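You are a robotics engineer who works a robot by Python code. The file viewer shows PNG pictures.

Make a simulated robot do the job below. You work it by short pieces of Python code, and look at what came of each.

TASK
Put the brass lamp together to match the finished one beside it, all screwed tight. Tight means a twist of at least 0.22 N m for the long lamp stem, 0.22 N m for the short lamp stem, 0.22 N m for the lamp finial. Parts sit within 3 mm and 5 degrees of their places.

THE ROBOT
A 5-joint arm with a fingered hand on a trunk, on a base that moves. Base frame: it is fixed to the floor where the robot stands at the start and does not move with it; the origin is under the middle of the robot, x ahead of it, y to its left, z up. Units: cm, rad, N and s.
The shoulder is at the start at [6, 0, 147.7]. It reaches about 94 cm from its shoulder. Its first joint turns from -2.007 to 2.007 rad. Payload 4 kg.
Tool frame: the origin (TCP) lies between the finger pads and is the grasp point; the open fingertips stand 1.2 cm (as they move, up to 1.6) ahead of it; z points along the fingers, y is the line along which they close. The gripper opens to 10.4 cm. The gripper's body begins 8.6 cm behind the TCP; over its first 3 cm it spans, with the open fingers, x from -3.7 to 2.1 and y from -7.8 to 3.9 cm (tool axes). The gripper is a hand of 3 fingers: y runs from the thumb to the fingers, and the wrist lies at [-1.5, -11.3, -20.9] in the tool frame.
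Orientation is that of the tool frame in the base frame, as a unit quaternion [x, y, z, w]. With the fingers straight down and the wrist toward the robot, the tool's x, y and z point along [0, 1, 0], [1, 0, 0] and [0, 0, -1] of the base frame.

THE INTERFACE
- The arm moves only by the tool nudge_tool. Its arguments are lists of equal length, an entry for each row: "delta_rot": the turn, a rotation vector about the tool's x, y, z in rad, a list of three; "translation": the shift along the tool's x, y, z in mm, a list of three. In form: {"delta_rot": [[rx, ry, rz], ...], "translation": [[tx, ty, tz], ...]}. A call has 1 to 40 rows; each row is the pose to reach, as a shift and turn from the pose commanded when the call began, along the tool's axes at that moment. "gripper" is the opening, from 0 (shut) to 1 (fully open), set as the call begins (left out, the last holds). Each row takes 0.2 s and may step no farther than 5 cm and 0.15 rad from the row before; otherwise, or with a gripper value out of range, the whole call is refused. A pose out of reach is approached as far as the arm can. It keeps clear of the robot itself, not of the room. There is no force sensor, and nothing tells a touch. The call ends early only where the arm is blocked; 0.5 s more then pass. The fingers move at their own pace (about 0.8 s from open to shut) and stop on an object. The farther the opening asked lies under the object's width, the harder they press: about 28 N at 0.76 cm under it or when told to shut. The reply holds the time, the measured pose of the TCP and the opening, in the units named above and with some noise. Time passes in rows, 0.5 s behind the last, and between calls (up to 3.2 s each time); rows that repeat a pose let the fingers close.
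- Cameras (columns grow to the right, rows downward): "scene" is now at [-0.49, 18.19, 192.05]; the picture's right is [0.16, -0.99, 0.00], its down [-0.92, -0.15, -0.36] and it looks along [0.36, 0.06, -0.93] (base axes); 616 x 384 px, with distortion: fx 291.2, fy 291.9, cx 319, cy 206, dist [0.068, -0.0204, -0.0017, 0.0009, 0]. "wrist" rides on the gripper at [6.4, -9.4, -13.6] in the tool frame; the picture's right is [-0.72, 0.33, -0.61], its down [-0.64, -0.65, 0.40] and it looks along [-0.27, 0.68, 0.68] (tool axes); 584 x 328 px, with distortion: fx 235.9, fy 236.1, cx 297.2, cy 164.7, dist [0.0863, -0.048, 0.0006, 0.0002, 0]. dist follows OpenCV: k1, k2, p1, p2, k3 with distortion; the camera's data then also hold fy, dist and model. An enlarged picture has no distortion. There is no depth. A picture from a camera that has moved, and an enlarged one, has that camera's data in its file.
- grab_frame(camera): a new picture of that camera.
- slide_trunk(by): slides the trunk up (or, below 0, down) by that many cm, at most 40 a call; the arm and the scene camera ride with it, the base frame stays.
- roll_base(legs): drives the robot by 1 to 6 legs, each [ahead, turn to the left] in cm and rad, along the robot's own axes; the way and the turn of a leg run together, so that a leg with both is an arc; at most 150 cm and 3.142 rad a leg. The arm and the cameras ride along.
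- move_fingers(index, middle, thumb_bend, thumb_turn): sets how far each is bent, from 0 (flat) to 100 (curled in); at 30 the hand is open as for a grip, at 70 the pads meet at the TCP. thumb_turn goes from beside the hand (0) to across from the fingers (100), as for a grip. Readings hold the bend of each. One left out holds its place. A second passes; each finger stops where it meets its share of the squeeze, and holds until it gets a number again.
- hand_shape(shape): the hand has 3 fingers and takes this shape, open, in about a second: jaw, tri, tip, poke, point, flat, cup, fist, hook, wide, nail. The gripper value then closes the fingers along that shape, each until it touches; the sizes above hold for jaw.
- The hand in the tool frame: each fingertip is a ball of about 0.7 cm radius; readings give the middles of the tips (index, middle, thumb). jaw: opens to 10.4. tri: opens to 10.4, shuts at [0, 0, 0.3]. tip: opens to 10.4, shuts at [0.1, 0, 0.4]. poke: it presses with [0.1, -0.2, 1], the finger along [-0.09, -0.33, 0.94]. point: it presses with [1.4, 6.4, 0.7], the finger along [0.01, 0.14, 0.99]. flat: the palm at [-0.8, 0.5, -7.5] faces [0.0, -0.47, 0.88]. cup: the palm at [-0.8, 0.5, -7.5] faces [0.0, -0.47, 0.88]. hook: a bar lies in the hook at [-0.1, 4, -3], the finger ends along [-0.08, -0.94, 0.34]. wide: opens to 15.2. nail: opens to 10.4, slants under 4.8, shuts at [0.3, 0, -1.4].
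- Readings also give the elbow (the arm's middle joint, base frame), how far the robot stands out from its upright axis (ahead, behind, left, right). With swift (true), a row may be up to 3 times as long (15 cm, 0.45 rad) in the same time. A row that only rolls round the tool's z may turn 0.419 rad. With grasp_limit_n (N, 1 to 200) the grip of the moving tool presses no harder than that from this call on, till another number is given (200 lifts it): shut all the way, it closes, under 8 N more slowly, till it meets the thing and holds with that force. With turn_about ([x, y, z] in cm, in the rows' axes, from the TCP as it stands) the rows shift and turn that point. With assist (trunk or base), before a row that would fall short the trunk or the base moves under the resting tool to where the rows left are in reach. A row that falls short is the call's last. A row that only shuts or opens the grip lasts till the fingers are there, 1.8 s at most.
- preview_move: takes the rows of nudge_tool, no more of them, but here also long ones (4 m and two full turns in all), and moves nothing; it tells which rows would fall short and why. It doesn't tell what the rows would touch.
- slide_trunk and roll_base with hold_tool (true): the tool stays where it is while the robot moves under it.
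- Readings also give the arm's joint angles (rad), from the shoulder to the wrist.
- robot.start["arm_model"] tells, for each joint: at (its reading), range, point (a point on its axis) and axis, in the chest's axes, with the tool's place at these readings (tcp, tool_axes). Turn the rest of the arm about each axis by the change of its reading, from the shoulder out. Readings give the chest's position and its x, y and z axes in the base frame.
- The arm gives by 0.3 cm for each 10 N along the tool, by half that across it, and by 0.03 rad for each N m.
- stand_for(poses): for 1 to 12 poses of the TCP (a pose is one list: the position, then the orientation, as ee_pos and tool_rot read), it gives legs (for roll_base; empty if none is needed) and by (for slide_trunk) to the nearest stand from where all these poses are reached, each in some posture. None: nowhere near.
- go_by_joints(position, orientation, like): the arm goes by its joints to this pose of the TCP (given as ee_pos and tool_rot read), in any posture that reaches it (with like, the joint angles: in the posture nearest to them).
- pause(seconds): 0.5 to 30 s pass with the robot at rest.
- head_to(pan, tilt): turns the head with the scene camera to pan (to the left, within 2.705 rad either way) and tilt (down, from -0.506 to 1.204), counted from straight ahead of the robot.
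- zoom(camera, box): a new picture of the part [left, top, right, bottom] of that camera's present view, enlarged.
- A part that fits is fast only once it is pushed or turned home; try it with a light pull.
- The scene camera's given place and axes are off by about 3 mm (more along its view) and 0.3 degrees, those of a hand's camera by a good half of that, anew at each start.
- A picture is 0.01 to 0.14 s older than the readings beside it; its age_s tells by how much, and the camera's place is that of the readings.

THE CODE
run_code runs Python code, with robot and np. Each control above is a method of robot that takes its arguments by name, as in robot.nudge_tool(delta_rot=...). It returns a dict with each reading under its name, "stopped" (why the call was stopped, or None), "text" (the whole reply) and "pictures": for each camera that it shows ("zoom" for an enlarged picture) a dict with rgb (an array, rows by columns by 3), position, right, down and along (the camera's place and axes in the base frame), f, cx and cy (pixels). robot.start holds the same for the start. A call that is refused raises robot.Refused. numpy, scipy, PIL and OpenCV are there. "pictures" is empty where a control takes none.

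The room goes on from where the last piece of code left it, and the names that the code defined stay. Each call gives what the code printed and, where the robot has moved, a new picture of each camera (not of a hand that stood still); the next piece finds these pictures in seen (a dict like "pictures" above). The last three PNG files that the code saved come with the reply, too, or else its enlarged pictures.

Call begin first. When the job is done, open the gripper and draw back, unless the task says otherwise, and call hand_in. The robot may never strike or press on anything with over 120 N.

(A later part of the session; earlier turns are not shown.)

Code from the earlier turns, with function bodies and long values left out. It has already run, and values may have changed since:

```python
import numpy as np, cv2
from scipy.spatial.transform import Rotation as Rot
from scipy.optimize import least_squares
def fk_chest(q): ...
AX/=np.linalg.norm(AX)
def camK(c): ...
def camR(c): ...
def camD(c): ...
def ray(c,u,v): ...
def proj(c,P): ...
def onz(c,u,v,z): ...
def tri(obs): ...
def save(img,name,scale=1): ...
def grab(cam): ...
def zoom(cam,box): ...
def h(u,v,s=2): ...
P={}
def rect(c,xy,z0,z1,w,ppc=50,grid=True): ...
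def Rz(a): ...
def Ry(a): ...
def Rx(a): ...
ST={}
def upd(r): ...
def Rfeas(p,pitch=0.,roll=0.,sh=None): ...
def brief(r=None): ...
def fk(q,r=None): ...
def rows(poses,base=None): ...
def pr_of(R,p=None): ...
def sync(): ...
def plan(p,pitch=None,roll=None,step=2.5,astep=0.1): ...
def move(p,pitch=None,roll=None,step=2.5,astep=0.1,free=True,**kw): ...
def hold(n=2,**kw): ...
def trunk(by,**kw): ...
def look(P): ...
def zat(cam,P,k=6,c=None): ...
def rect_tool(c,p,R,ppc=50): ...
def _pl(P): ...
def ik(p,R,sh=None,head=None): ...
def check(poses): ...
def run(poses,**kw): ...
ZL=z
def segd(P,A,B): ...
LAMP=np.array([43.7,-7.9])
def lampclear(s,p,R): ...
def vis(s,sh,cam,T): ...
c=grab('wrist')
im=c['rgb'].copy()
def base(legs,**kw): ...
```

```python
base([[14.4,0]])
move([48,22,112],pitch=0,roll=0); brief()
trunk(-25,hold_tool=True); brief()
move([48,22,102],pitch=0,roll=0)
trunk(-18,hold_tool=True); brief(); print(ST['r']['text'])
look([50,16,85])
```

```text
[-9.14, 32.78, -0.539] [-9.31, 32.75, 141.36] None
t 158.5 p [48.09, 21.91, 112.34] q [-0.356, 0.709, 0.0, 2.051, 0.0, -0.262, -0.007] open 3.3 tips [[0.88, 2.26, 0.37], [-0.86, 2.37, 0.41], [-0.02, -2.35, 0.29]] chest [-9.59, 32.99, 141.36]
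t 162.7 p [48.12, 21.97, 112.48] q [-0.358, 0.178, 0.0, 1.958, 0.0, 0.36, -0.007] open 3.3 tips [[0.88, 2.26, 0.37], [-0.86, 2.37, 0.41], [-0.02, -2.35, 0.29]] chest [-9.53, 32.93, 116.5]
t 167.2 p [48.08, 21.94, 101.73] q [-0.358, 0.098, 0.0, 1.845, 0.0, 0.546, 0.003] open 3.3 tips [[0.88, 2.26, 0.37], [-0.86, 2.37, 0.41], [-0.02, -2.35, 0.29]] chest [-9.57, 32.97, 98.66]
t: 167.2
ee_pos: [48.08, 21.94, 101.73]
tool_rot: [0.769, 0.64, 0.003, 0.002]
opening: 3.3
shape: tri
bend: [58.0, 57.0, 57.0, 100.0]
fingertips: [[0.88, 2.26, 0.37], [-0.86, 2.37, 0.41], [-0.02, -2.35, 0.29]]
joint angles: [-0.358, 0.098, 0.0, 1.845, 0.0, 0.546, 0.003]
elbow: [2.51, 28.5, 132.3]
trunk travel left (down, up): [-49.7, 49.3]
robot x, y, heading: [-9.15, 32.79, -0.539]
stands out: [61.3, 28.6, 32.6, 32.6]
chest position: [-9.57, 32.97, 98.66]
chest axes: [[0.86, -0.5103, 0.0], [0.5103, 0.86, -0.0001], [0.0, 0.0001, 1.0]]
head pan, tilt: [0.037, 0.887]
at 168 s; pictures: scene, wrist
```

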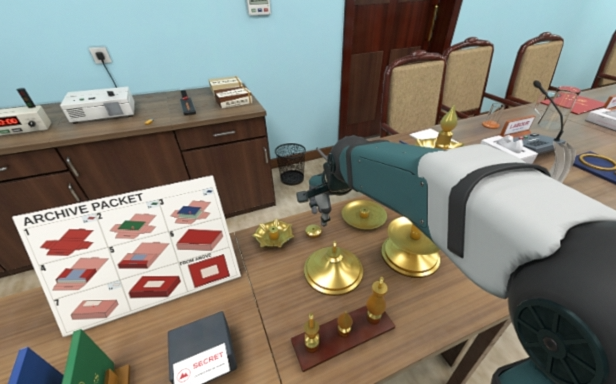

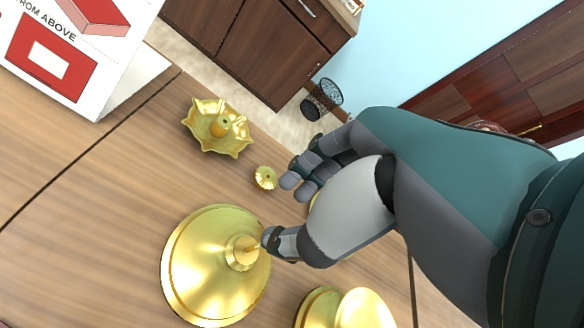

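```python
L=[];Qs=[];RR=[]
for i in range(10):
    r=upd(robot.pause(seconds=0.5)); L.append(r['ee_pos']+r['chest position']); Qs.append(r['joint angles']); RR.append(r['tool_rot'])
print(np.mean(L,0),np.std(L,0)); print(np.std(Qs,0),np.std(RR,0))
C=[np.r_[c['position'],c['along'],c['right']] for c in [grab('wrist') for i in range(6)]]
np.set_printoptions(precision=4); print(np.mean(C,0),np.std(C,0))
c=grab('wrist'); print(ST['R'].T@(c['position']-ST['p']), camR(c)@ST['R']); np.set_printoptions(precision=3)
sync(); p0=ST['p'].copy()
for d in ([0.1,0,0],[0.2,0,0],[0.3,0,0],[0.3,0.1,0],[0.3,0.2,0],[0.3,0.3,0],[0.3,0.3,-0.1],[0.3,0.3,-0.2],[0.3,0.3,-0.3],[0.3,0.3,-1],[0.3,0.3,0],[0,0,0],[0,0,0]):
    move(p0+d,free=False); print(d,ST['p']-p0-d,fk(ST['r']['joint angles'])[0]-ST['p'],ST['r']['t'])
```

```text
[ 47.99   22.05  101.81   -9.57   32.965  98.67 ] [0.    0.    0.004 0.    0.005 0.   ]
[0. 0. 0. 0. 0. 0. 0.] [0. 0. 0. 0.]
[ 39.8     29.94   115.02     0.6293  -0.3868  -0.6741   0.1874  -0.7661   0.6147] [0. 0. 0. 0. 0. 0. 0. 0. 0.]
[  6.2988  -9.395  -13.2723] [[-0.7181  0.3276 -0.6139]
 [-0.6424 -0.6513  0.4039]
 [-0.2675  0.6844  0.6783]]
[0.1, 0, 0] [-0.1  0.   0. ] [-0.032 -0.005  0.06 ] 173.9
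[0.2, 0, 0] [ 0.08  0.09 -0.08] [-0.128 -0.012  0.106] 174.5
[0.3, 0, 0] [ 0.1  -0.03 -0.01] [-0.149 -0.033  0.041] 175.0
[0.3, 0.1, 0] [ 0.12  0.02 -0.04] [-0.065 -0.079  0.108] 175.5
[0.3, 0.2, 0] [ 0.03 -0.1  -0.08] [-0.072 -0.005  0.114] 176.0
[0.3, 0.3, 0] [ 0.14 -0.07 -0.11] [-0.093 -0.034  0.236] 176.5
[0.3, 0.3, -0.1] [ 0.12 -0.04 -0.08] [-0.115  0.042  0.153] 177.2
[0.3, 0.3, -0.2] [-0.   -0.06 -0.09] [-0.008  0.074  0.088] 177.7
[0.3, 0.3, -0.3] [ 0.08  0.03 -0.15] [-0.101 -0.124  0.173] 178.5
[0.3, 0.3, -1] [ 0.12  0.01 -0.09] [-0.093 -0.012  0.092] 179.1
[0.3, 0.3, 0] [-0.11 -0.04 -0.09] [0.013 0.063 0.   ] 179.7
[0, 0, 0] [ 0.09  0.1  -0.13] [-0.078 -0.117  0.058] 180.2
[0, 0, 0] [ 0.1   0.09 -0.13] [-0.122 -0.096  0.031] 180.7
at 181 s; pictures: scene, wrist
```

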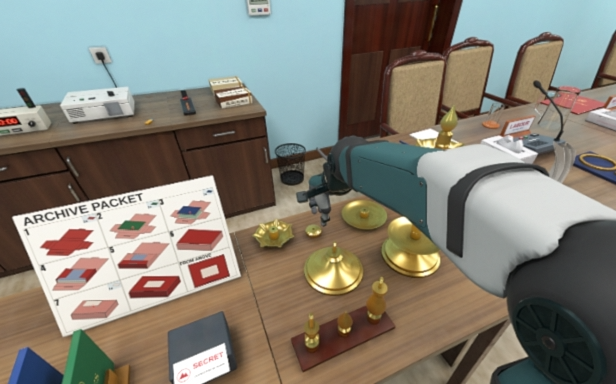

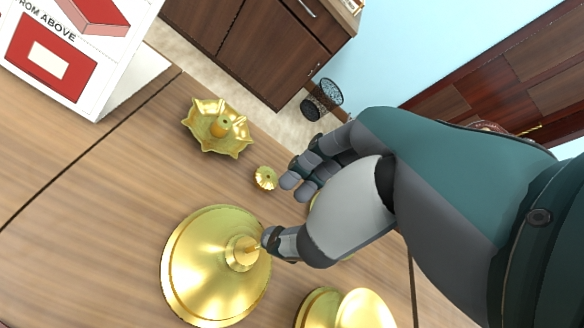

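```python
def find_hole(c,Pg,rad=0.43,win=1.0,dbg=False):
    """centroid of the dark hole near the projected guess"""
    u,v=proj(c,Pg); dist=(np.array(Pg)-c['position'])@c['along']; s=c['f']/dist
    w=int(win*s); u0,v0=int(round(u))-w,int(round(v))-w
    if u0<0 or v0<0 or u0+2*w>=c['rgb'].shape[1] or v0+2*w>=c['rgb'].shape[0]: return None
    g=c['rgb'][v0:v0+2*w+1,u0:u0+2*w+1,1].astype(np.float32); g=cv2.GaussianBlur(g,(0,0),0.7)
    k=cv2.GaussianBlur(g,(0,0),rad*s*0.55)-cv2.GaussianBlur(g,(0,0),rad*s*1.3)
    m=int(rad*s*0.7); kk=k[m:-m,m:-m]; j,i=np.unravel_index(np.argmin(kk),kk.shape); i+=m; j+=m
    Y,X=np.mgrid[:g.shape[0],:g.shape[1]]; d=np.hypot(X-i,Y-j)
    lo=np.median(g[d<rad*s*0.4]); hi=np.median(g[(d>rad*s*1.15)&(d<rad*s*1.5)])
    mask=((g<(lo+hi)/2)&(d<rad*s*1.5)).astype(np.uint8); n,lab=cv2.connectedComponents(mask); mk=lab==lab[j,i]
    if lab[j,i]==0: return None
    return np.array([X[mk].mean()+u0,Y[mk].mean()+v0]),mk.sum()/s**2,hi-lo
move([54,24,92]); sync(); p0=ST['p'].copy()
c0=grab('wrist'); Pb=P['bead_hole']-[0,0,0.4]
uv=proj(c0,Pb); box=[uv[0]-48.67,uv[1]-27.33,uv[0]+48.67,uv[1]+27.33]
for d in ([0,0,0],[0.1,0,0],[0.2,0,0],[0.3,0,0],[0.3,0.1,0],[0.3,0.2,0],[0.3,0.3,0],[0.3,0.3,-0.1],[0.3,0.3,-0.2],[0.3,0.3,-0.3],[0.3,0.3,-1],[0.3,0.3,0],[0,0,0],[0,0,0]):
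    move(p0+d,free=False); upd(robot.pause(seconds=0.5)); z=zoom('wrist',box); f=find_hole(z,Pb,win=1.5)
    print(d,ST['p']-p0-d,z['position']-c0['position']-d,z['along'],f[0],onz(z,*f[0],77.2))
save(z,'zz',2)
```

```text
[0, 0, 0] [-0.03  0.    0.  ] [-0.02  0.    0.01] [ 0.647 -0.356 -0.674] [279.269 167.377] [66.277 15.126 77.2  ]
[0.1, 0, 0] [-0.01 -0.02 -0.02] [ 0.18  0.06 -0.05] [ 0.646 -0.354 -0.676] [279.196 166.485] [66.467 15.345 77.2  ]
[0.2, 0, 0] [ 0.01 -0.11  0.08] [0.23 0.12 0.  ] [ 0.647 -0.356 -0.675] [277.837 164.381] [66.763 15.36  77.2  ]
[0.3, 0, 0] [-0.13 -0.04  0.07] [0.08 0.04 0.11] [ 0.646 -0.354 -0.676] [277.615 163.533] [66.748 15.3   77.2  ]
[0.3, 0.1, 0] [-0.03  0.03  0.05] [0.18 0.02 0.21] [ 0.646 -0.354 -0.676] [277.717 161.684] [67.011 15.341 77.2  ]
[0.3, 0.2, 0] [ 0.06 -0.06  0.06] [0.27 0.06 0.02] [ 0.648 -0.353 -0.675] [277.622 162.876] [66.976 15.63  77.2  ]
[0.3, 0.3, 0] [-0.01  0.01 -0.02] [ 0.07 -0.08 -0.01] [ 0.649 -0.352 -0.674] [278.269 162.834] [66.895 15.558 77.2  ]
[0.3, 0.3, -0.1] [ 0.02 -0.13 -0.07] [ 0.21 -0.12 -0.11] [ 0.65  -0.352 -0.673] [278.734 161.943] [66.983 15.583 77.2  ]
[0.3, 0.3, -0.2] [ 0.03 -0.03  0.09] [ 0.23 -0.11 -0.06] [ 0.65  -0.352 -0.673] [278.949 161.907] [66.971 15.62  77.2  ]
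[0.3, 0.3, -0.3] [0.02 0.03 0.11] [ 0.05 -0.03  0.04] [ 0.649 -0.35  -0.675] [279.598 162.797] [66.686 15.788 77.2  ]
[0.3, 0.3, -1] [-0.2  -0.07  0.02] [ 0.1   0.05 -0.04] [ 0.65  -0.351 -0.674] [323.991 194.968] [66.138 14.671 77.2  ]
[0.3, 0.3, 0] [-0.12 -0.07  0.11] [ 0.15 -0.03  0.  ] [ 0.649 -0.351 -0.675] [278.198 160.941] [66.999 15.668 77.2  ]
[0, 0, 0] [-0.07 -0.07  0.11] [0.15 0.05 0.12] [ 0.647 -0.355 -0.675] [279.167 167.26 ] [66.518 15.19  77.2  ]
[0, 0, 0] [-0.07 -0.06  0.11] [0.15 0.05 0.12] [ 0.647 -0.355 -0.675] [279.387 167.236] [66.523 15.187 77.2  ]
at 198 s; pictures: scene, wrist, zz.png
```

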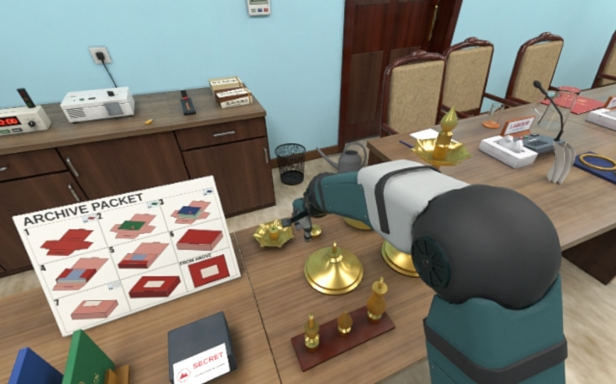

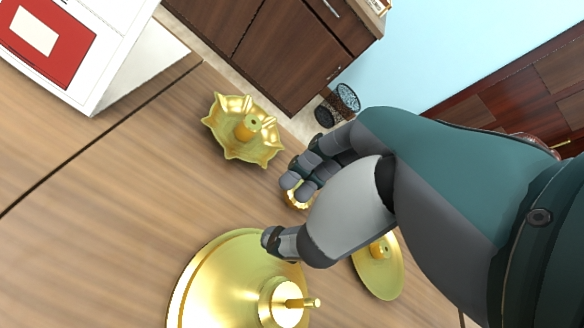

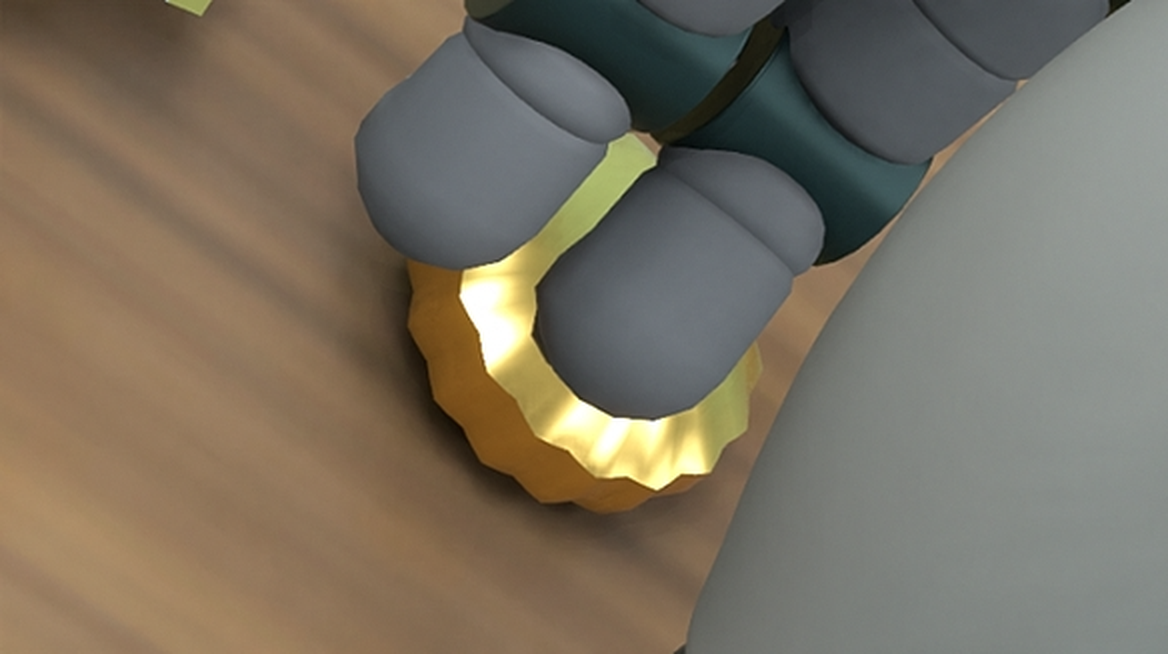

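```python
Pb=P['bowl_hole']-[0,0,0.4]
uv=proj(c0,Pb); box=[uv[0]-48.67,uv[1]-27.33,uv[0]+48.67,uv[1]+27.33]
zr=None
for d in ([0,0,0],[0.1,0,0],[0.2,0,0],[0.3,0,0],[0.3,0.1,0],[0.3,0.2,0],[0.3,0.3,0],[0.3,0.3,-0.1],[0.3,0.3,-0.2],[0.3,0.3,-0.3],[0.3,0.3,-1],[0.3,0.3,0],[0,0,0],[0,0,0]):
    move(p0+d,free=False); upd(robot.pause(seconds=0.5)); z=zoom('wrist',box); f=find_hole(z,Pb,win=1.5)
    if zr is None: zr=dict(z); Rr=ST['cmd'][1].copy(); pr=ST['cmd'][0].copy()
    Rd=ST['cmd'][1]@Rr.T; zi=dict(z); zi['position']=ST['cmd'][0]+Rd@(zr['position']-pr)
    for k in('right','down','along'): zi[k]=Rd@zr[k]
    print(d,f[0],'by reading',onz(z,*f[0],79.0),'by command',onz(zi,*f[0],79.0))
save(z,'zz',1)
```

```text
[0, 0, 0] [319.456 143.653] by reading [72.655 27.135 79.   ] by command [72.655 27.135 79.   ]
[0.1, 0, 0] [316.833 144.492] by reading [72.523 27.132 79.   ] by command [72.671 27.187 79.   ]
[0.2, 0, 0] [315.176 145.555] by reading [72.459 27.087 79.   ] by command [72.701 27.214 79.   ]
[0.3, 0, 0] [312.427 146.515] by reading [72.525 27.208 79.   ] by command [72.711 27.267 79.   ]
[0.3, 0.1, 0] [316.546 151.656] by reading [72.526 27.164 79.   ] by command [72.644 27.242 79.   ]
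[0.3, 0.2, 0] [319.637 155.542] by reading [72.415 27.098 79.   ] by command [72.592 27.255 79.   ]
[0.3, 0.3, 0] [323.943 162.076] by reading [72.697 27.1   79.   ] by command [72.488 27.208 79.   ]
[0.3, 0.3, -0.1] [329.531 159.534] by reading [72.656 27.121 79.   ] by command [72.586 27.132 79.   ]
[0.3, 0.3, -0.2] [332.927 156.894] by reading [72.733 26.954 79.   ] by command [72.638 27.106 79.   ]
[0.3, 0.3, -0.3] [335.225 155.129] by reading [72.783 27.175 79.   ] by command [72.638 27.095 79.   ]
[0.3, 0.3, -1] [350.003 136.566] by reading [72.564 27.146 79.   ] by command [72.79 27.12 79.  ]
[0.3, 0.3, 0] [329.732 158.342] by reading [72.66  27.093 79.   ] by command [72.728 27.125 79.   ]
[0, 0, 0] [319.787 144.343] by reading [72.569 26.981 79.   ] by command [72.642 27.119 79.   ]
[0, 0, 0] [320.    144.461] by reading [72.567 26.975 79.   ] by command [72.643 27.112 79.   ]
at 213 s; pictures: scene, wrist, zz.png
```

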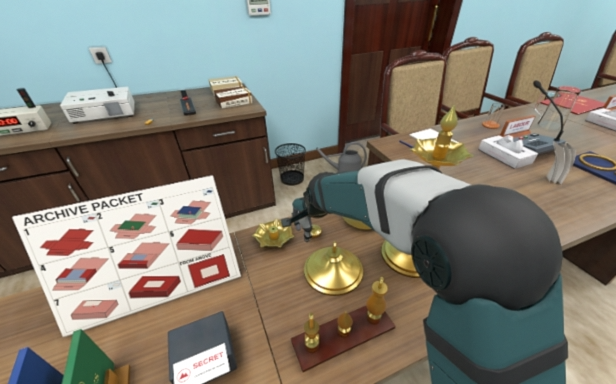

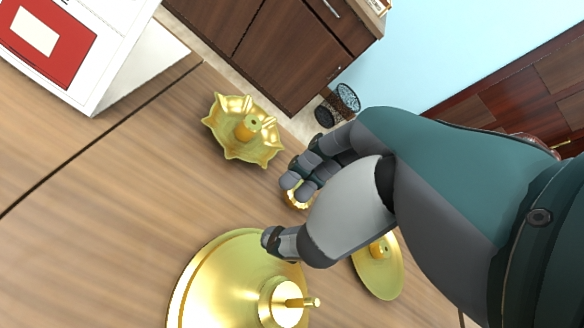

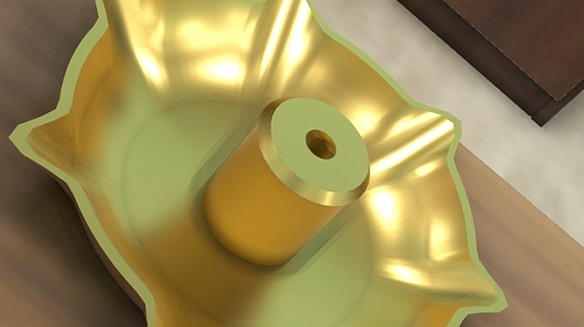

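```python
G=dict(bowl=np.array([71.7,27.3,79.5]),bead=np.array([67,14.7,77.7]),dish=np.array([66.5,-6,78.5]),stud=np.array([50,16.6,87.8]))
def inview(c,Pw,m=12):
    d=np.array(Pw)-c['position']
    if d@c['along']/np.linalg.norm(d)<0.55: return False
    u,v=proj(c,Pw); H,W=c['rgb'].shape[:2]; return m<u<W-m and m<v<H-m
def shots(names,G,cam='wrist'):
    c=grab(cam); out=dict(full=c,r=ST['r'],cmd=ST['cmd'])
    for k in names:
        if inview(c,G[k]): out[k]=zat(cam,G[k],6,c)
    return out
hold(3,gripper=0.7)
V=[]
for p,pi,ro in [([50,16,97],0,0),([56,12,100],-0.3,0),([60,20,92],0,0),([62,22,95],-0.5,0.5),([58,14,98],-0.4,-0.6),([44,12,104],0,0),([63,10,93],-0.2,0.0),([52,20,97],-0.5,0.3)]:
    move(p,pi,ro); upd(robot.pause(seconds=0.5)); V.append(shots(G,G))
def crop(z,Pg,win=2.5,n=200):
    u,v=proj(z,Pg); s=z['f']/((Pg-z['position'])@z['along']); k=n/(2*win*s)
    M=np.array([[k,0,n/2-k*u],[0,k,n/2-k*v]]); im=cv2.warpAffine(np.ascontiguousarray(z['rgb']),M,(n,n),flags=cv2.INTER_CUBIC)
    return im,M
def montage(V,names,G,win=2.5,n=180):
    rowsI=[]
    for k in names:
        row=[]
        for v in V:
            if k in v:
                im,M=crop(v[k],G[k],win,n); cv2.drawMarker(im,(n//2,n//2),(255,0,0),cv2.MARKER_CROSS,8,1)
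            else: im=np.zeros((n,n,3),np.uint8)
            row.append(im)
        rowsI.append(np.hstack(row))
    return np.vstack(rowsI)
save(montage(V,G,G),'m')
```

```text
at 235 s; pictures: scene, wrist, m.png
```

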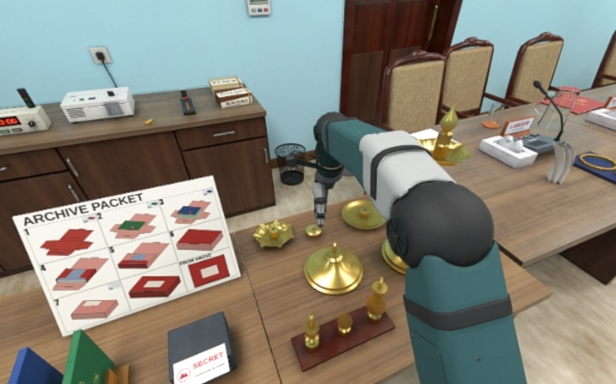

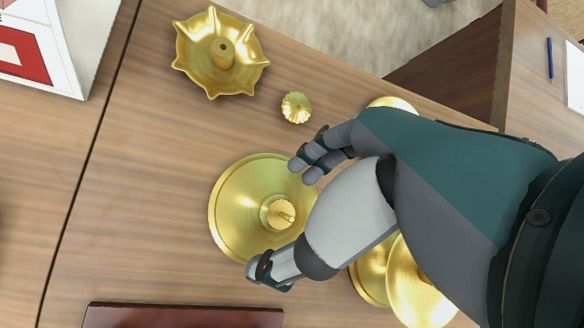

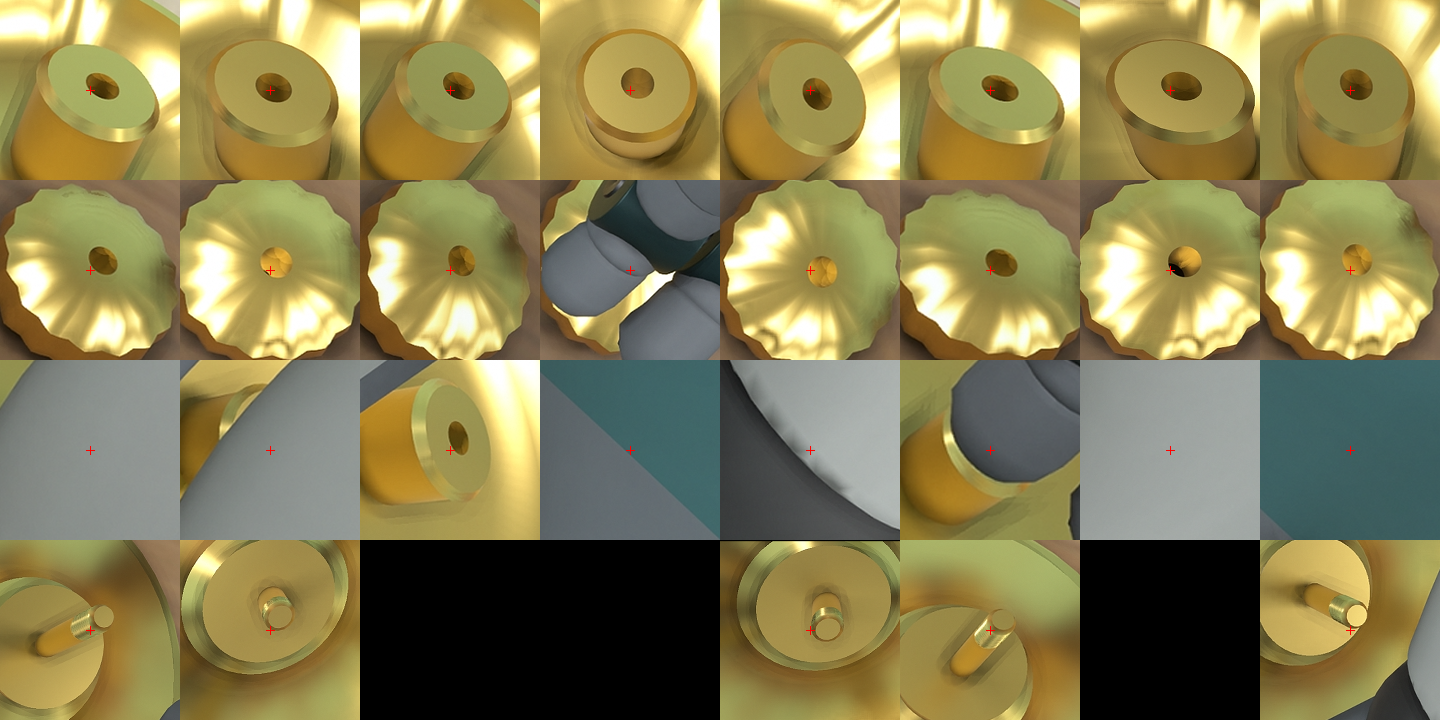

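```python
def click(V,names,G,k,i,x,y,win=2.5,n=180):
    _,M=crop(V[i][k],G[k],win,n); row=list(names).index(k)
    return np.array([(x-i*n-M[0,2])/M[0,0],(y-row*n-M[1,2])/M[1,1]])
OBS=[]
cl=dict(bowl=[(102,85),(274,87),(459,85),(637,83),(817,94),(1001,88),(1181,86),(1356,84)],
 bead=[(103,261),(276,262),(462,261),None,(823,271),(1001,262),(1185,261),(1357,260)],
 dish=[None,None,(458,438)],stud=[(103,616),(280,616),None,None,(827,628),(1003,620),None,(1357,615)])
for k,l in cl.items():
    for i,xy in enumerate(l):
        if xy: OBS.append((k,V[i][k],click(V,G,G,k,i,*xy),V[i]))
for k in ('bowl','bead','stud'):
    G[k],e=tri([(o[1],*o[2]) for o in OBS if o[0]==k]); print(k,G[k],e)
G['dish']=np.array([66.9,-6,78.8])
V2=[]
for p,pi,ro in [([58,24,98],-0.6,1.2),([54,24,99],-0.6,2.0),([52,24,100],-0.6,2.8),([50,22,100],-0.4,0),([54,18,100],-0.6,-1.3),([56,24,100],-0.6,-2.1),([58,28,100],-0.6,-2.8),([54,20,97],0.25,0)]:
    move(p,pi,ro,astep=0.12); upd(robot.pause(seconds=0.5)); V2.append(shots(G,G))
G2={k:v.copy() for k,v in G.items()}
save(montage(V2,G2,G2),'m')
```

```text
bowl [71.836 27.137 79.67 ] [0.08, 0.115, 0.056, 0.04, 0.073, 0.06, 0.053, 0.035]
bead [67.27  14.543 77.918] [0.058, 0.128, 0.032, 0.027, 0.031, 0.109, 0.068]
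stud [50.402 16.43  87.876] [0.071, 0.073, 0.038, 0.079, 0.062]
at 265 s; pictures: scene, wrist, m.png
```

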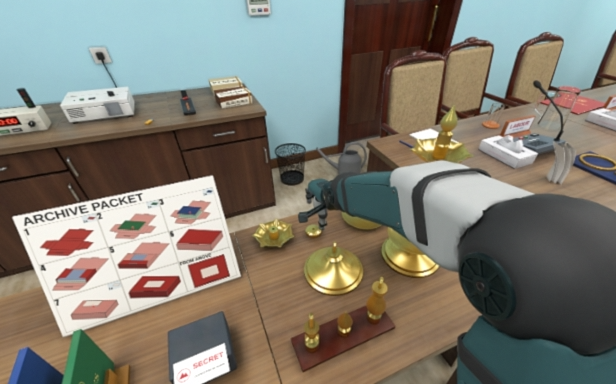

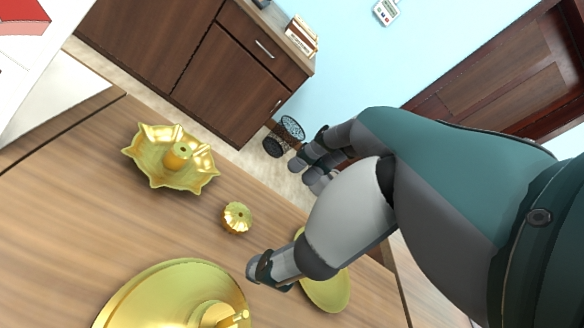

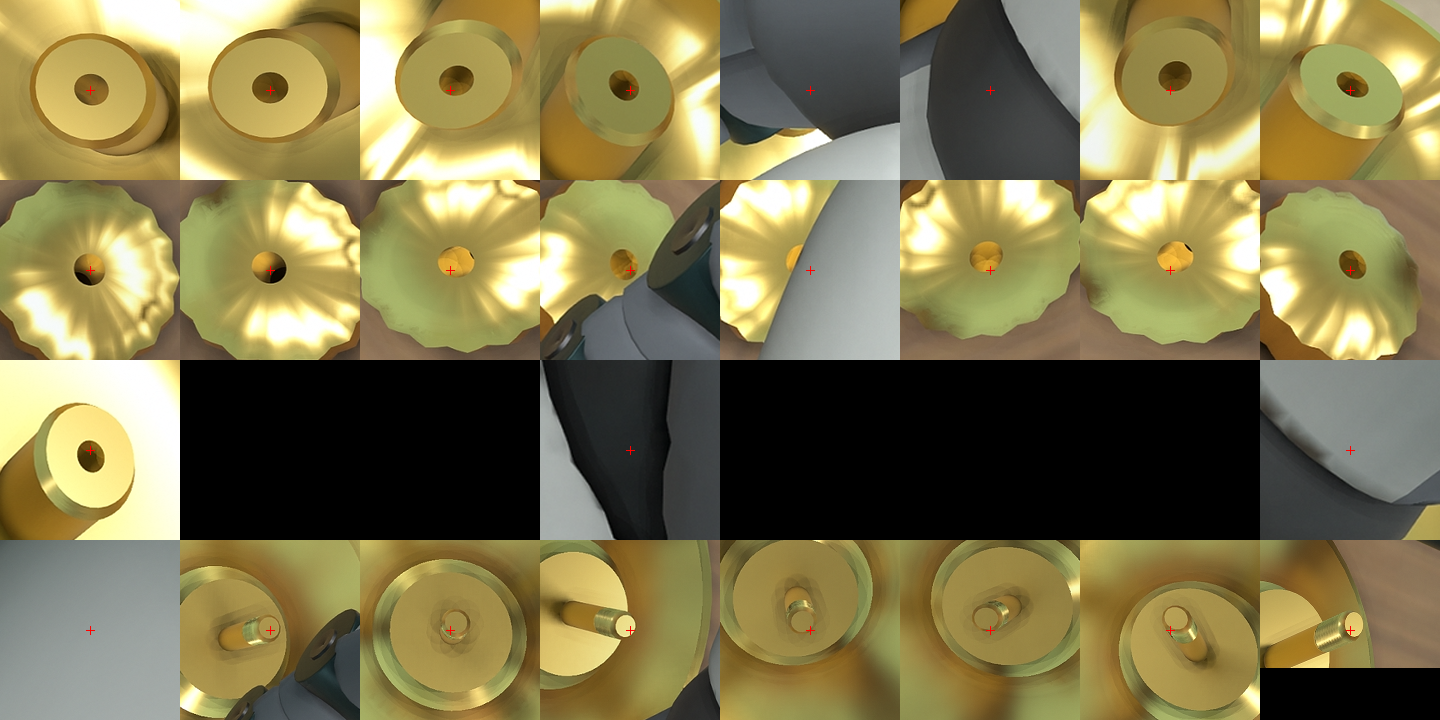

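```python
cl=dict(bowl=[(91,89),(270,88),(456.5,80.5),(624,85),None,None,(1175,76),(1352.5,84.5)],
 bead=[(90,269.5),(269,267.5),(456,262),(624,264),None,(986,257),(1175,256),(1352.5,264)],
 dish=[(90.5,456.5)],stud=[None,(269.5,627.5),(455.5,623.5),(625.5,626),(801.5,621),(985,617),(1176.5,617),(1353.5,624)])
for k,l in cl.items():
    for i,xy in enumerate(l):
        if xy: OBS.append((k,V2[i][k],click(V2,G2,G2,k,i,*xy),V2[i]))
T=[];Rr_=[]
for v in V+V2:
    R=Rot.from_quat(v['r']['tool_rot']).as_matrix(); c=v['full']; T.append(R.T@(c['position']-v['r']['ee_pos'])); Rr_.append(R.T@camR(c).T)
T=np.array(T); print('cam in tool',T.mean(0),T.std(0)); RC0=Rot.from_matrix(np.array(Rr_)).mean(); print((Rot.from_matrix(np.array(Rr_))*RC0.inv()).as_rotvec().std(0)); TC0=T.mean(0); RC0=RC0.as_matrix()
def viewpose(r,c):
    """tool pose as the mean of three readings"""
    R1=Rot.from_quat(r['tool_rot']).as_matrix(); R2=Rot.from_matrix(camR(c).T@RC0.T).as_matrix(); p3,R3=fk(r['joint angles'],r)
    R=Rot.from_matrix(np.array([R1,R2])).mean().as_matrix()
    return (np.array(r['ee_pos'])+c['position']-R2@TC0)/2,R,p3
for v in V+V2:
    p,R,p3=viewpose(v['r'],v['full']); v['pose']=(p,R); print(p-v['cmd'][0],p3-p,Rot.from_matrix(R@v['cmd'][1].T).as_rotvec())
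names=list(G2)
def setcam(z,p,R,TC,RC):
    c=dict(z); c['position']=p+R@TC; M=R@RC; c['right'],c['down'],c['along']=M.T; return c
def res(x):
    TC=TC0+x[:3]; RC=RC0@Rot.from_rotvec(x[3:6]).as_matrix(); out=[]
    for k,z,uv,v in OBS:
        Pw=x[6+3*names.index(k):9+3*names.index(k)]; c=setcam(z,*v['pose'],TC,RC); o,d=ray(c,*uv); out+=list(np.cross(Pw-o,d)/0.06)
    return np.r_[out,x[:3]/0.2,x[3:6]/0.003]
s=least_squares(res,np.r_[np.zeros(6),np.concatenate([G2[k] for k in names])],x_scale=np.r_[[0.1]*3,[0.003]*3,[0.1]*12])
np.set_printoptions(precision=4); print(s.x[:6],np.sqrt(np.diag(np.linalg.inv(s.jac.T@s.jac)))); np.set_printoptions(precision=3)
print('rms',np.sqrt((s.fun[:-6]**2).sum()/len(OBS)/2)*0.06)
TC=TC0+s.x[:3]; RC=RC0@Rot.from_rotvec(s.x[3:6]).as_matrix(); print(TC)
for i,k in enumerate(names): G[k]=s.x[6+3*i:9+3*i]; print(k,G[k])
```

```text
cam in tool [  6.38   -9.333 -13.486] [0.082 0.084 0.088]
[0.001 0.002 0.001]
[ 0.046 -0.016 -0.163] [0.006 0.08  0.225] [0.001 0.    0.001]
[ 0.116 -0.061 -0.14 ] [-0.098 -0.009  0.229] [-0.003  0.     0.005]
[-0.061 -0.042  0.155] [-0.029  0.074  0.128] [ 0.002  0.003 -0.002]
[-0.029  0.197 -0.07 ] [-0.141  0.03   0.144] [ 0.001 -0.     0.003]
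[ 0.014 -0.261 -0.014] [-0.106  0.088  0.208] [-0.001 -0.002  0.001]
[0.017 0.209 0.159] [-0.051 -0.03   0.19 ] [ 0.003 -0.002 -0.001]
[-0.007 -0.199 -0.108] [-0.072  0.061  0.05 ] [-0.002  0.001 -0.002]
[-0.089  0.084 -0.165] [-0.09  -0.009  0.217] [0.    0.001 0.   ]
[0.121 0.017 0.135] [-0.163 -0.023  0.055] [ 0.     0.001 -0.001]
[ 0.17   0.044 -0.092] [-0.187 -0.054  0.037] [0.    0.002 0.001]
[ 0.056 -0.021  0.022] [-0.173  0.036  0.163] [ 0.001  0.001 -0.002]
[-0.092  0.036 -0.034] [-0.095 -0.049  0.199] [-0.001 -0.004 -0.001]
[ 0.014 -0.104  0.005] [-0.009  0.046  0.142] [-0.    -0.002  0.002]
[-0.017  0.021  0.003] [-0.043  0.099  0.151] [ 0.001  0.004 -0.001]
[-0.028  0.033 -0.158] [0.005 0.034 0.167] [-0.001 -0.004  0.003]
[ 0.055 -0.066  0.279] [-0.064  0.047  0.182] [-0.001  0.004  0.001]
[ 0.0028 -0.309  -0.2487 -0.0027  0.0027  0.0034] [0.0481 0.049  0.055  0.0014 0.0014 0.0012 0.0457 0.0257 0.0791 0.0407 0.0268 0.0874 0.0781 0.2011 0.1836 0.0221 0.026  0.0798]
rms 0.04357742815290031
[  6.383  -9.642 -13.735]
bowl [71.663 27.1   79.939]
bead [67.061 14.497 78.15 ]
dish [66.479 -6.185 78.895]
stud [50.155 16.447 88.134]
at 265 s; pictures: none, as the robot has not moved
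```

```python
lib6=r'''
def wshot(Pw=None,k=6,pt=None):
    """calibrated wrist picture (full, or enlarged about a world point Pw or a tool point pt); also refines ST pose"""
    c=grab('wrist'); p,R,_=viewpose(ST['r'],c); ST['pose']=(p,R); c=setcam(c,p,R,TC,RC); c['pose']=(p,R)
    if pt is not None: Pw=p+R@np.array(pt,float)
    if Pw is None: return c
    z=setcam(zat('wrist',Pw,k,c),p,R,TC,RC); z['pose']=(p,R); return z
def toolcam(z): return setcam(z,np.zeros(3),np.eye(3),TC,RC)
def circ(c,im,C,r,n=(0,0,1),col=(255,0,0),s=1,N=48):
    n=np.array(n,float); n/=np.linalg.norm(n); a=np.cross(n,[0.31,0.9,0.1]); a/=np.linalg.norm(a); b=np.cross(n,a)
    t=np.linspace(0,2*np.pi,N,endpoint=False); uv=proj(c,np.array(C)+r*(np.cos(t)[:,None]*a+np.sin(t)[:,None]*b))
    for u,v in (uv+0.5)*s-0.5: cv2.circle(im,(int(round(u)),int(round(v))),1,col,-1)
def ball(c,im,C,r,**kw): circ(c,im,C,r,np.array(C)-c['position'],**kw)
def big(z,s=2): return cv2.resize(np.ascontiguousarray(z['rgb']),None,fx=s,fy=s,interpolation=cv2.INTER_CUBIC)
'''
open('lib6.py','w').write(lib6); exec(lib6)
move([58,14,94],0,0); hold(4,gripper=0.3); brief()
z=wshot(pt=[0,0,0.3],k=3); t=toolcam(z); im=big(z)
for f in ST['r']['fingertips']: ball(t,im,f,0.7,s=2)
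circ(t,im,[0,0,-1],1.5,s=2,col=(0,255,0)); circ(t,im,[0,0,-1],0.45,s=2,col=(0,255,0))
save(im,'f')
c=grab('scene'); VS=[shots(G,G,'scene')]; save(montage(VS,G,G,2.5,300).reshape(4,300,300,3).transpose(1,0,2,3).reshape(300,1200,3),'ms'); GS={k:v.copy() for k,v in G.items()}
```

```text
t 268.0 p [58.02, 13.91, 93.99] q [-0.262, 0.492, 0.0, 1.522, 0.0, 0.48, 0.003] open 2.84 tips [[0.83, 2.2, 0.39], [-0.93, 2.19, 0.48], [0.01, -2.33, 0.32]] chest [-9.57, 32.96, 98.67]
at 268 s; pictures: scene, wrist, f.png, ms.png
```

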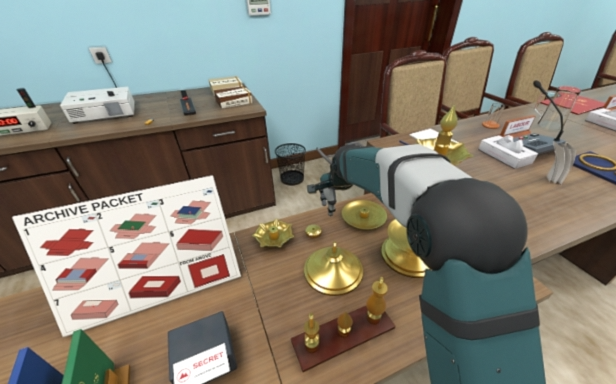

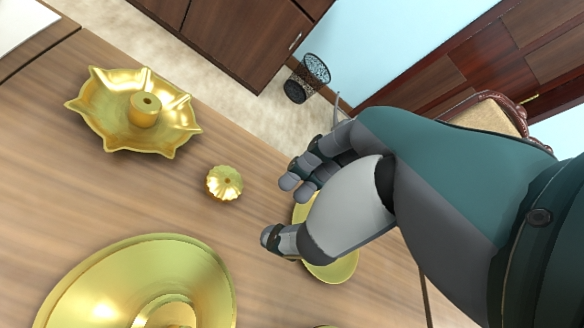

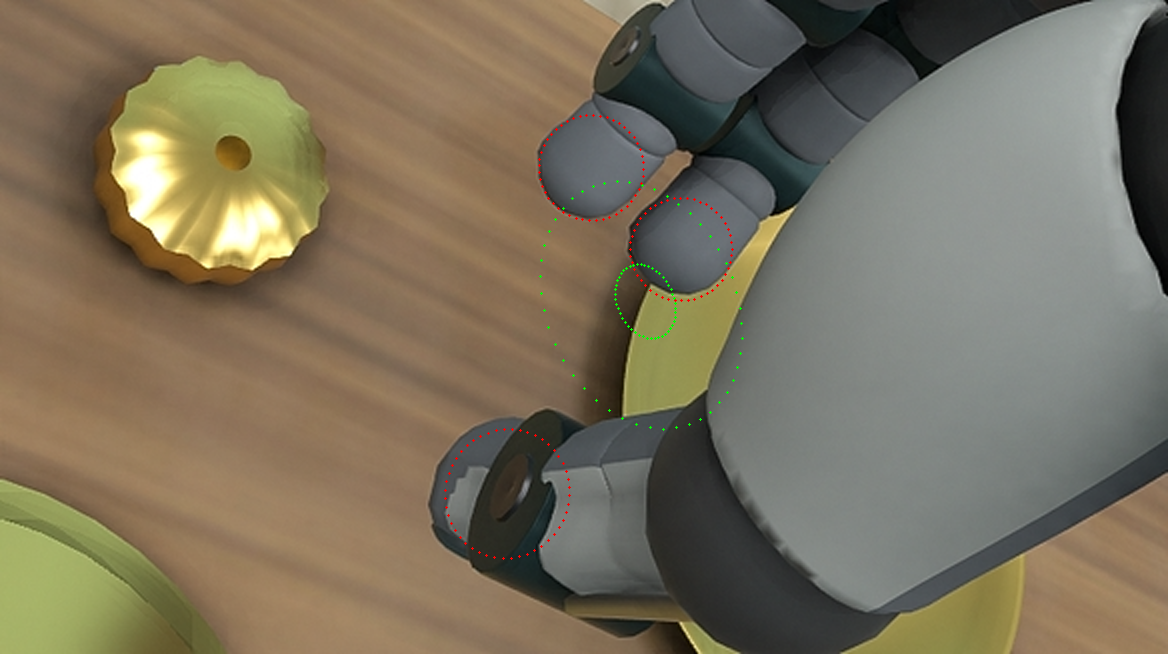

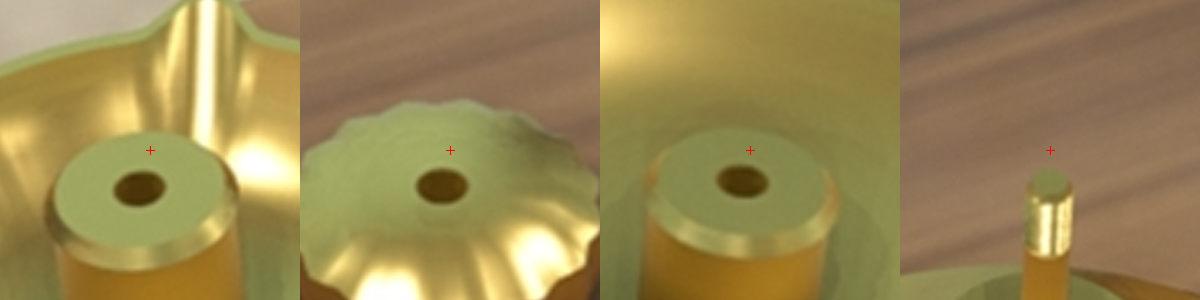

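```python
LAMP=np.array([44.2,-8.2]); ZT=75.9
def lampclear(p,R):
    s=ik(p,R); segs=[(s['E'],s['W'],6.5,4.3),(s['W'],s['W']+13*R@AX,4.3,4.5)]
    m=99
    for rr,z in [(8.9,0.5),(8.3,9.4),(2.5,17),(2.7,25),(1.7,31),(4,35),(7.2,37.2),(1.8,44),(0.3,47.6)]:
        for a in np.linspace(0,6.28,24):
            Q=np.array([LAMP[0]+rr*np.cos(a),LAMP[1]+rr*np.sin(a),z+ZT])
            for A,B,ra,rb in segs:
                t=np.clip((Q-A)@(B-A)/((B-A)@(B-A)),0,1); m=min(m,np.linalg.norm(Q-A-t*(B-A))-(ra+(rb-ra)*t))
    return round(float(m),1)
for p in ([66,4,86],[66.5,-1,82],[66.5,-6.2,81.5],[66.5,-6.2,78],[66.5,-3,81],[65,2,84]):
    p=np.array(p,float); print(p,lampclear(p,Rfeas(p)),ik(p,Rfeas(p))['q'])
hold(3,gripper=0.55)
move([66,4,86],0,0); move([66.5,-1.5,82],0,0,step=1.5); upd(robot.pause(seconds=0.5))
z1=wshot(G['dish']); save(z1,'d1')
s=zat('scene',[52,-3,98],2.5); save(s,'s',2)
```

```text
[66.  4. 86.] 6.8 [-0.167  0.92   0.     1.021  0.     0.555 -0.   ]
[66.5 -1.  82. ] 5.9 [-0.109  1.064  0.     0.866  0.     0.566  0.   ]
[66.5 -6.2 81.5] 3.7 [-0.049  1.196  0.     0.626  0.     0.673 -0.   ]
[66.5 -6.2 78. ] 3.3 [-0.049  1.24   0.     0.641  0.     0.615 -0.   ]
[66.5 -3.  81. ] 5.8 [-0.085  1.117  0.     0.793  0.     0.586 -0.   ]
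[65.  2. 84.] 6.1 [-0.137  0.935  0.     1.053  0.     0.509 -0.   ]
at 273 s; pictures: scene, wrist, d1.png, s.png
```

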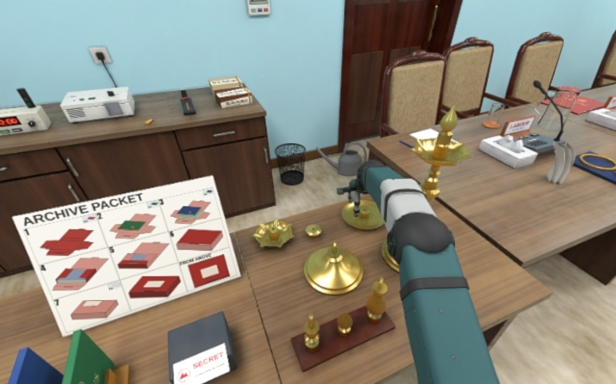

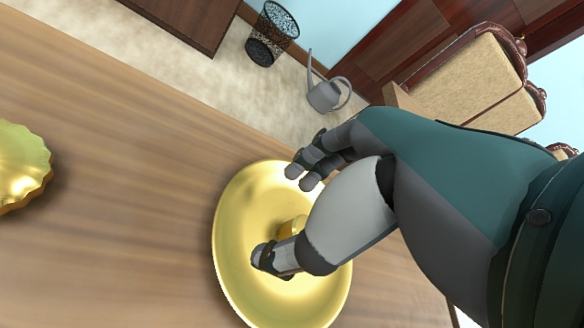

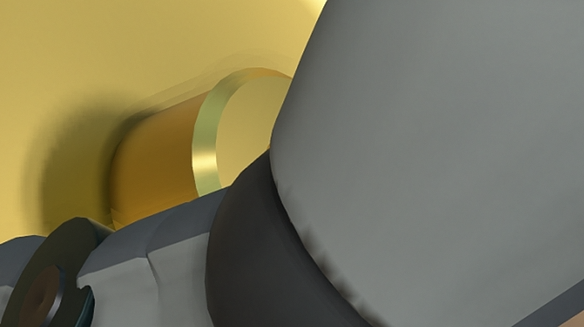

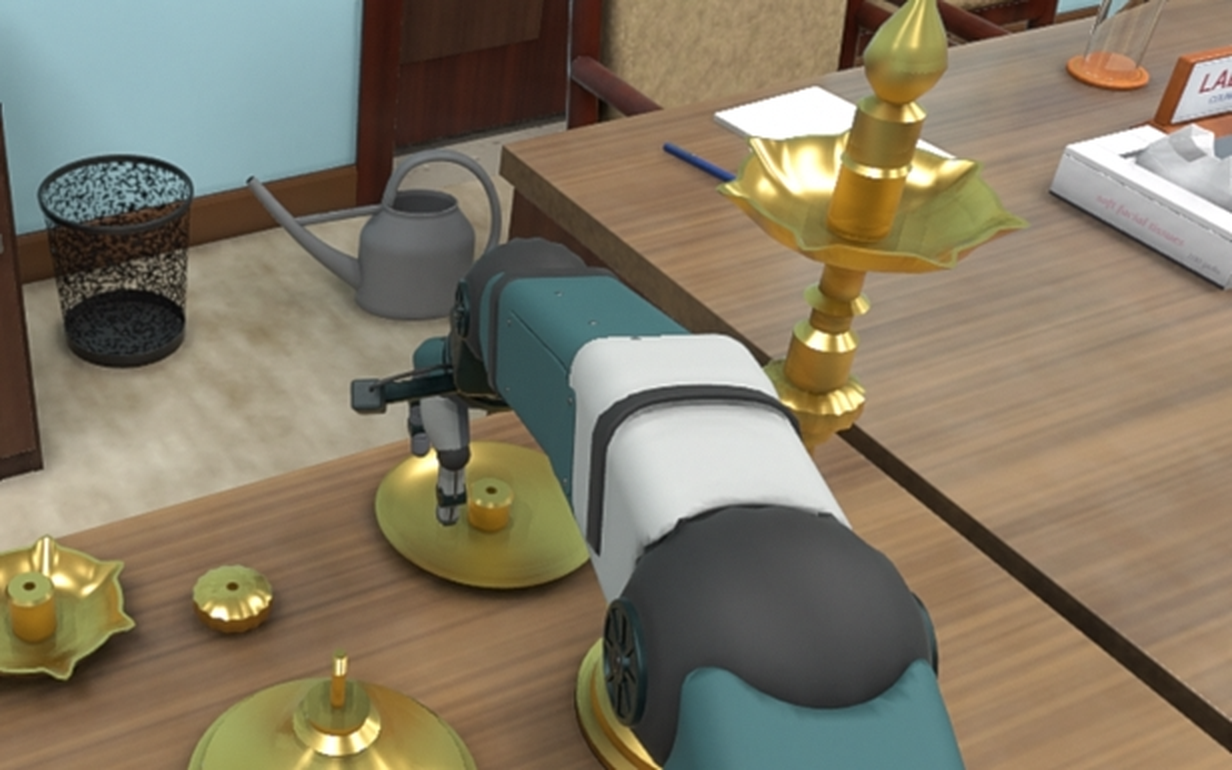

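```python
DV=[]
move([66.48,-6.19,81.3],0,0,step=1.2); upd(robot.pause(seconds=0.5))
for zz in (81.3,79.6,77.9):
    move([66.48,-6.19,zz],0,0,step=0.8,free=False); upd(robot.pause(seconds=0.5)); z=wshot(G['dish']); f=find_hole(z,G['dish']); DV.append((z,f))
    Pw=onz(z,*f[0],78.92); print(z['pose'][0],f,Pw,z['pose'][1].T@(Pw-z['pose'][0]))
im=big(z); circ(z,im,Pw,0.44,s=2); circ(z,im,Pw,1.4,s=2); circ(z,im,Pw-[0,0,0.25],1.62,s=2); save(im,'d1')
s=zat('scene',[62,-5,85],4); save(s,'s',1.5)
```

```text
[66.477 -6.123 81.385] (array([280.426, 162.415]), np.float64(0.5140111460341186), np.float32(82.25551)) [66.484 -6.005 78.92 ] [ 0.108 -0.062  2.465]
[66.455 -6.239 79.761] (array([287.257, 160.256]), np.float64(0.49188942067807834), np.float32(57.145172)) [66.521 -6.106 78.92 ] [ 0.149 -0.008  0.841]
[66.553 -6.109 77.994] (array([259.479, 150.791]), np.float64(0.36615496276477366), np.float32(58.42964)) [66.561 -5.69  78.92 ] [ 0.374 -0.186 -0.927]
at 279 s; pictures: scene, wrist, d1.png, s.png
```

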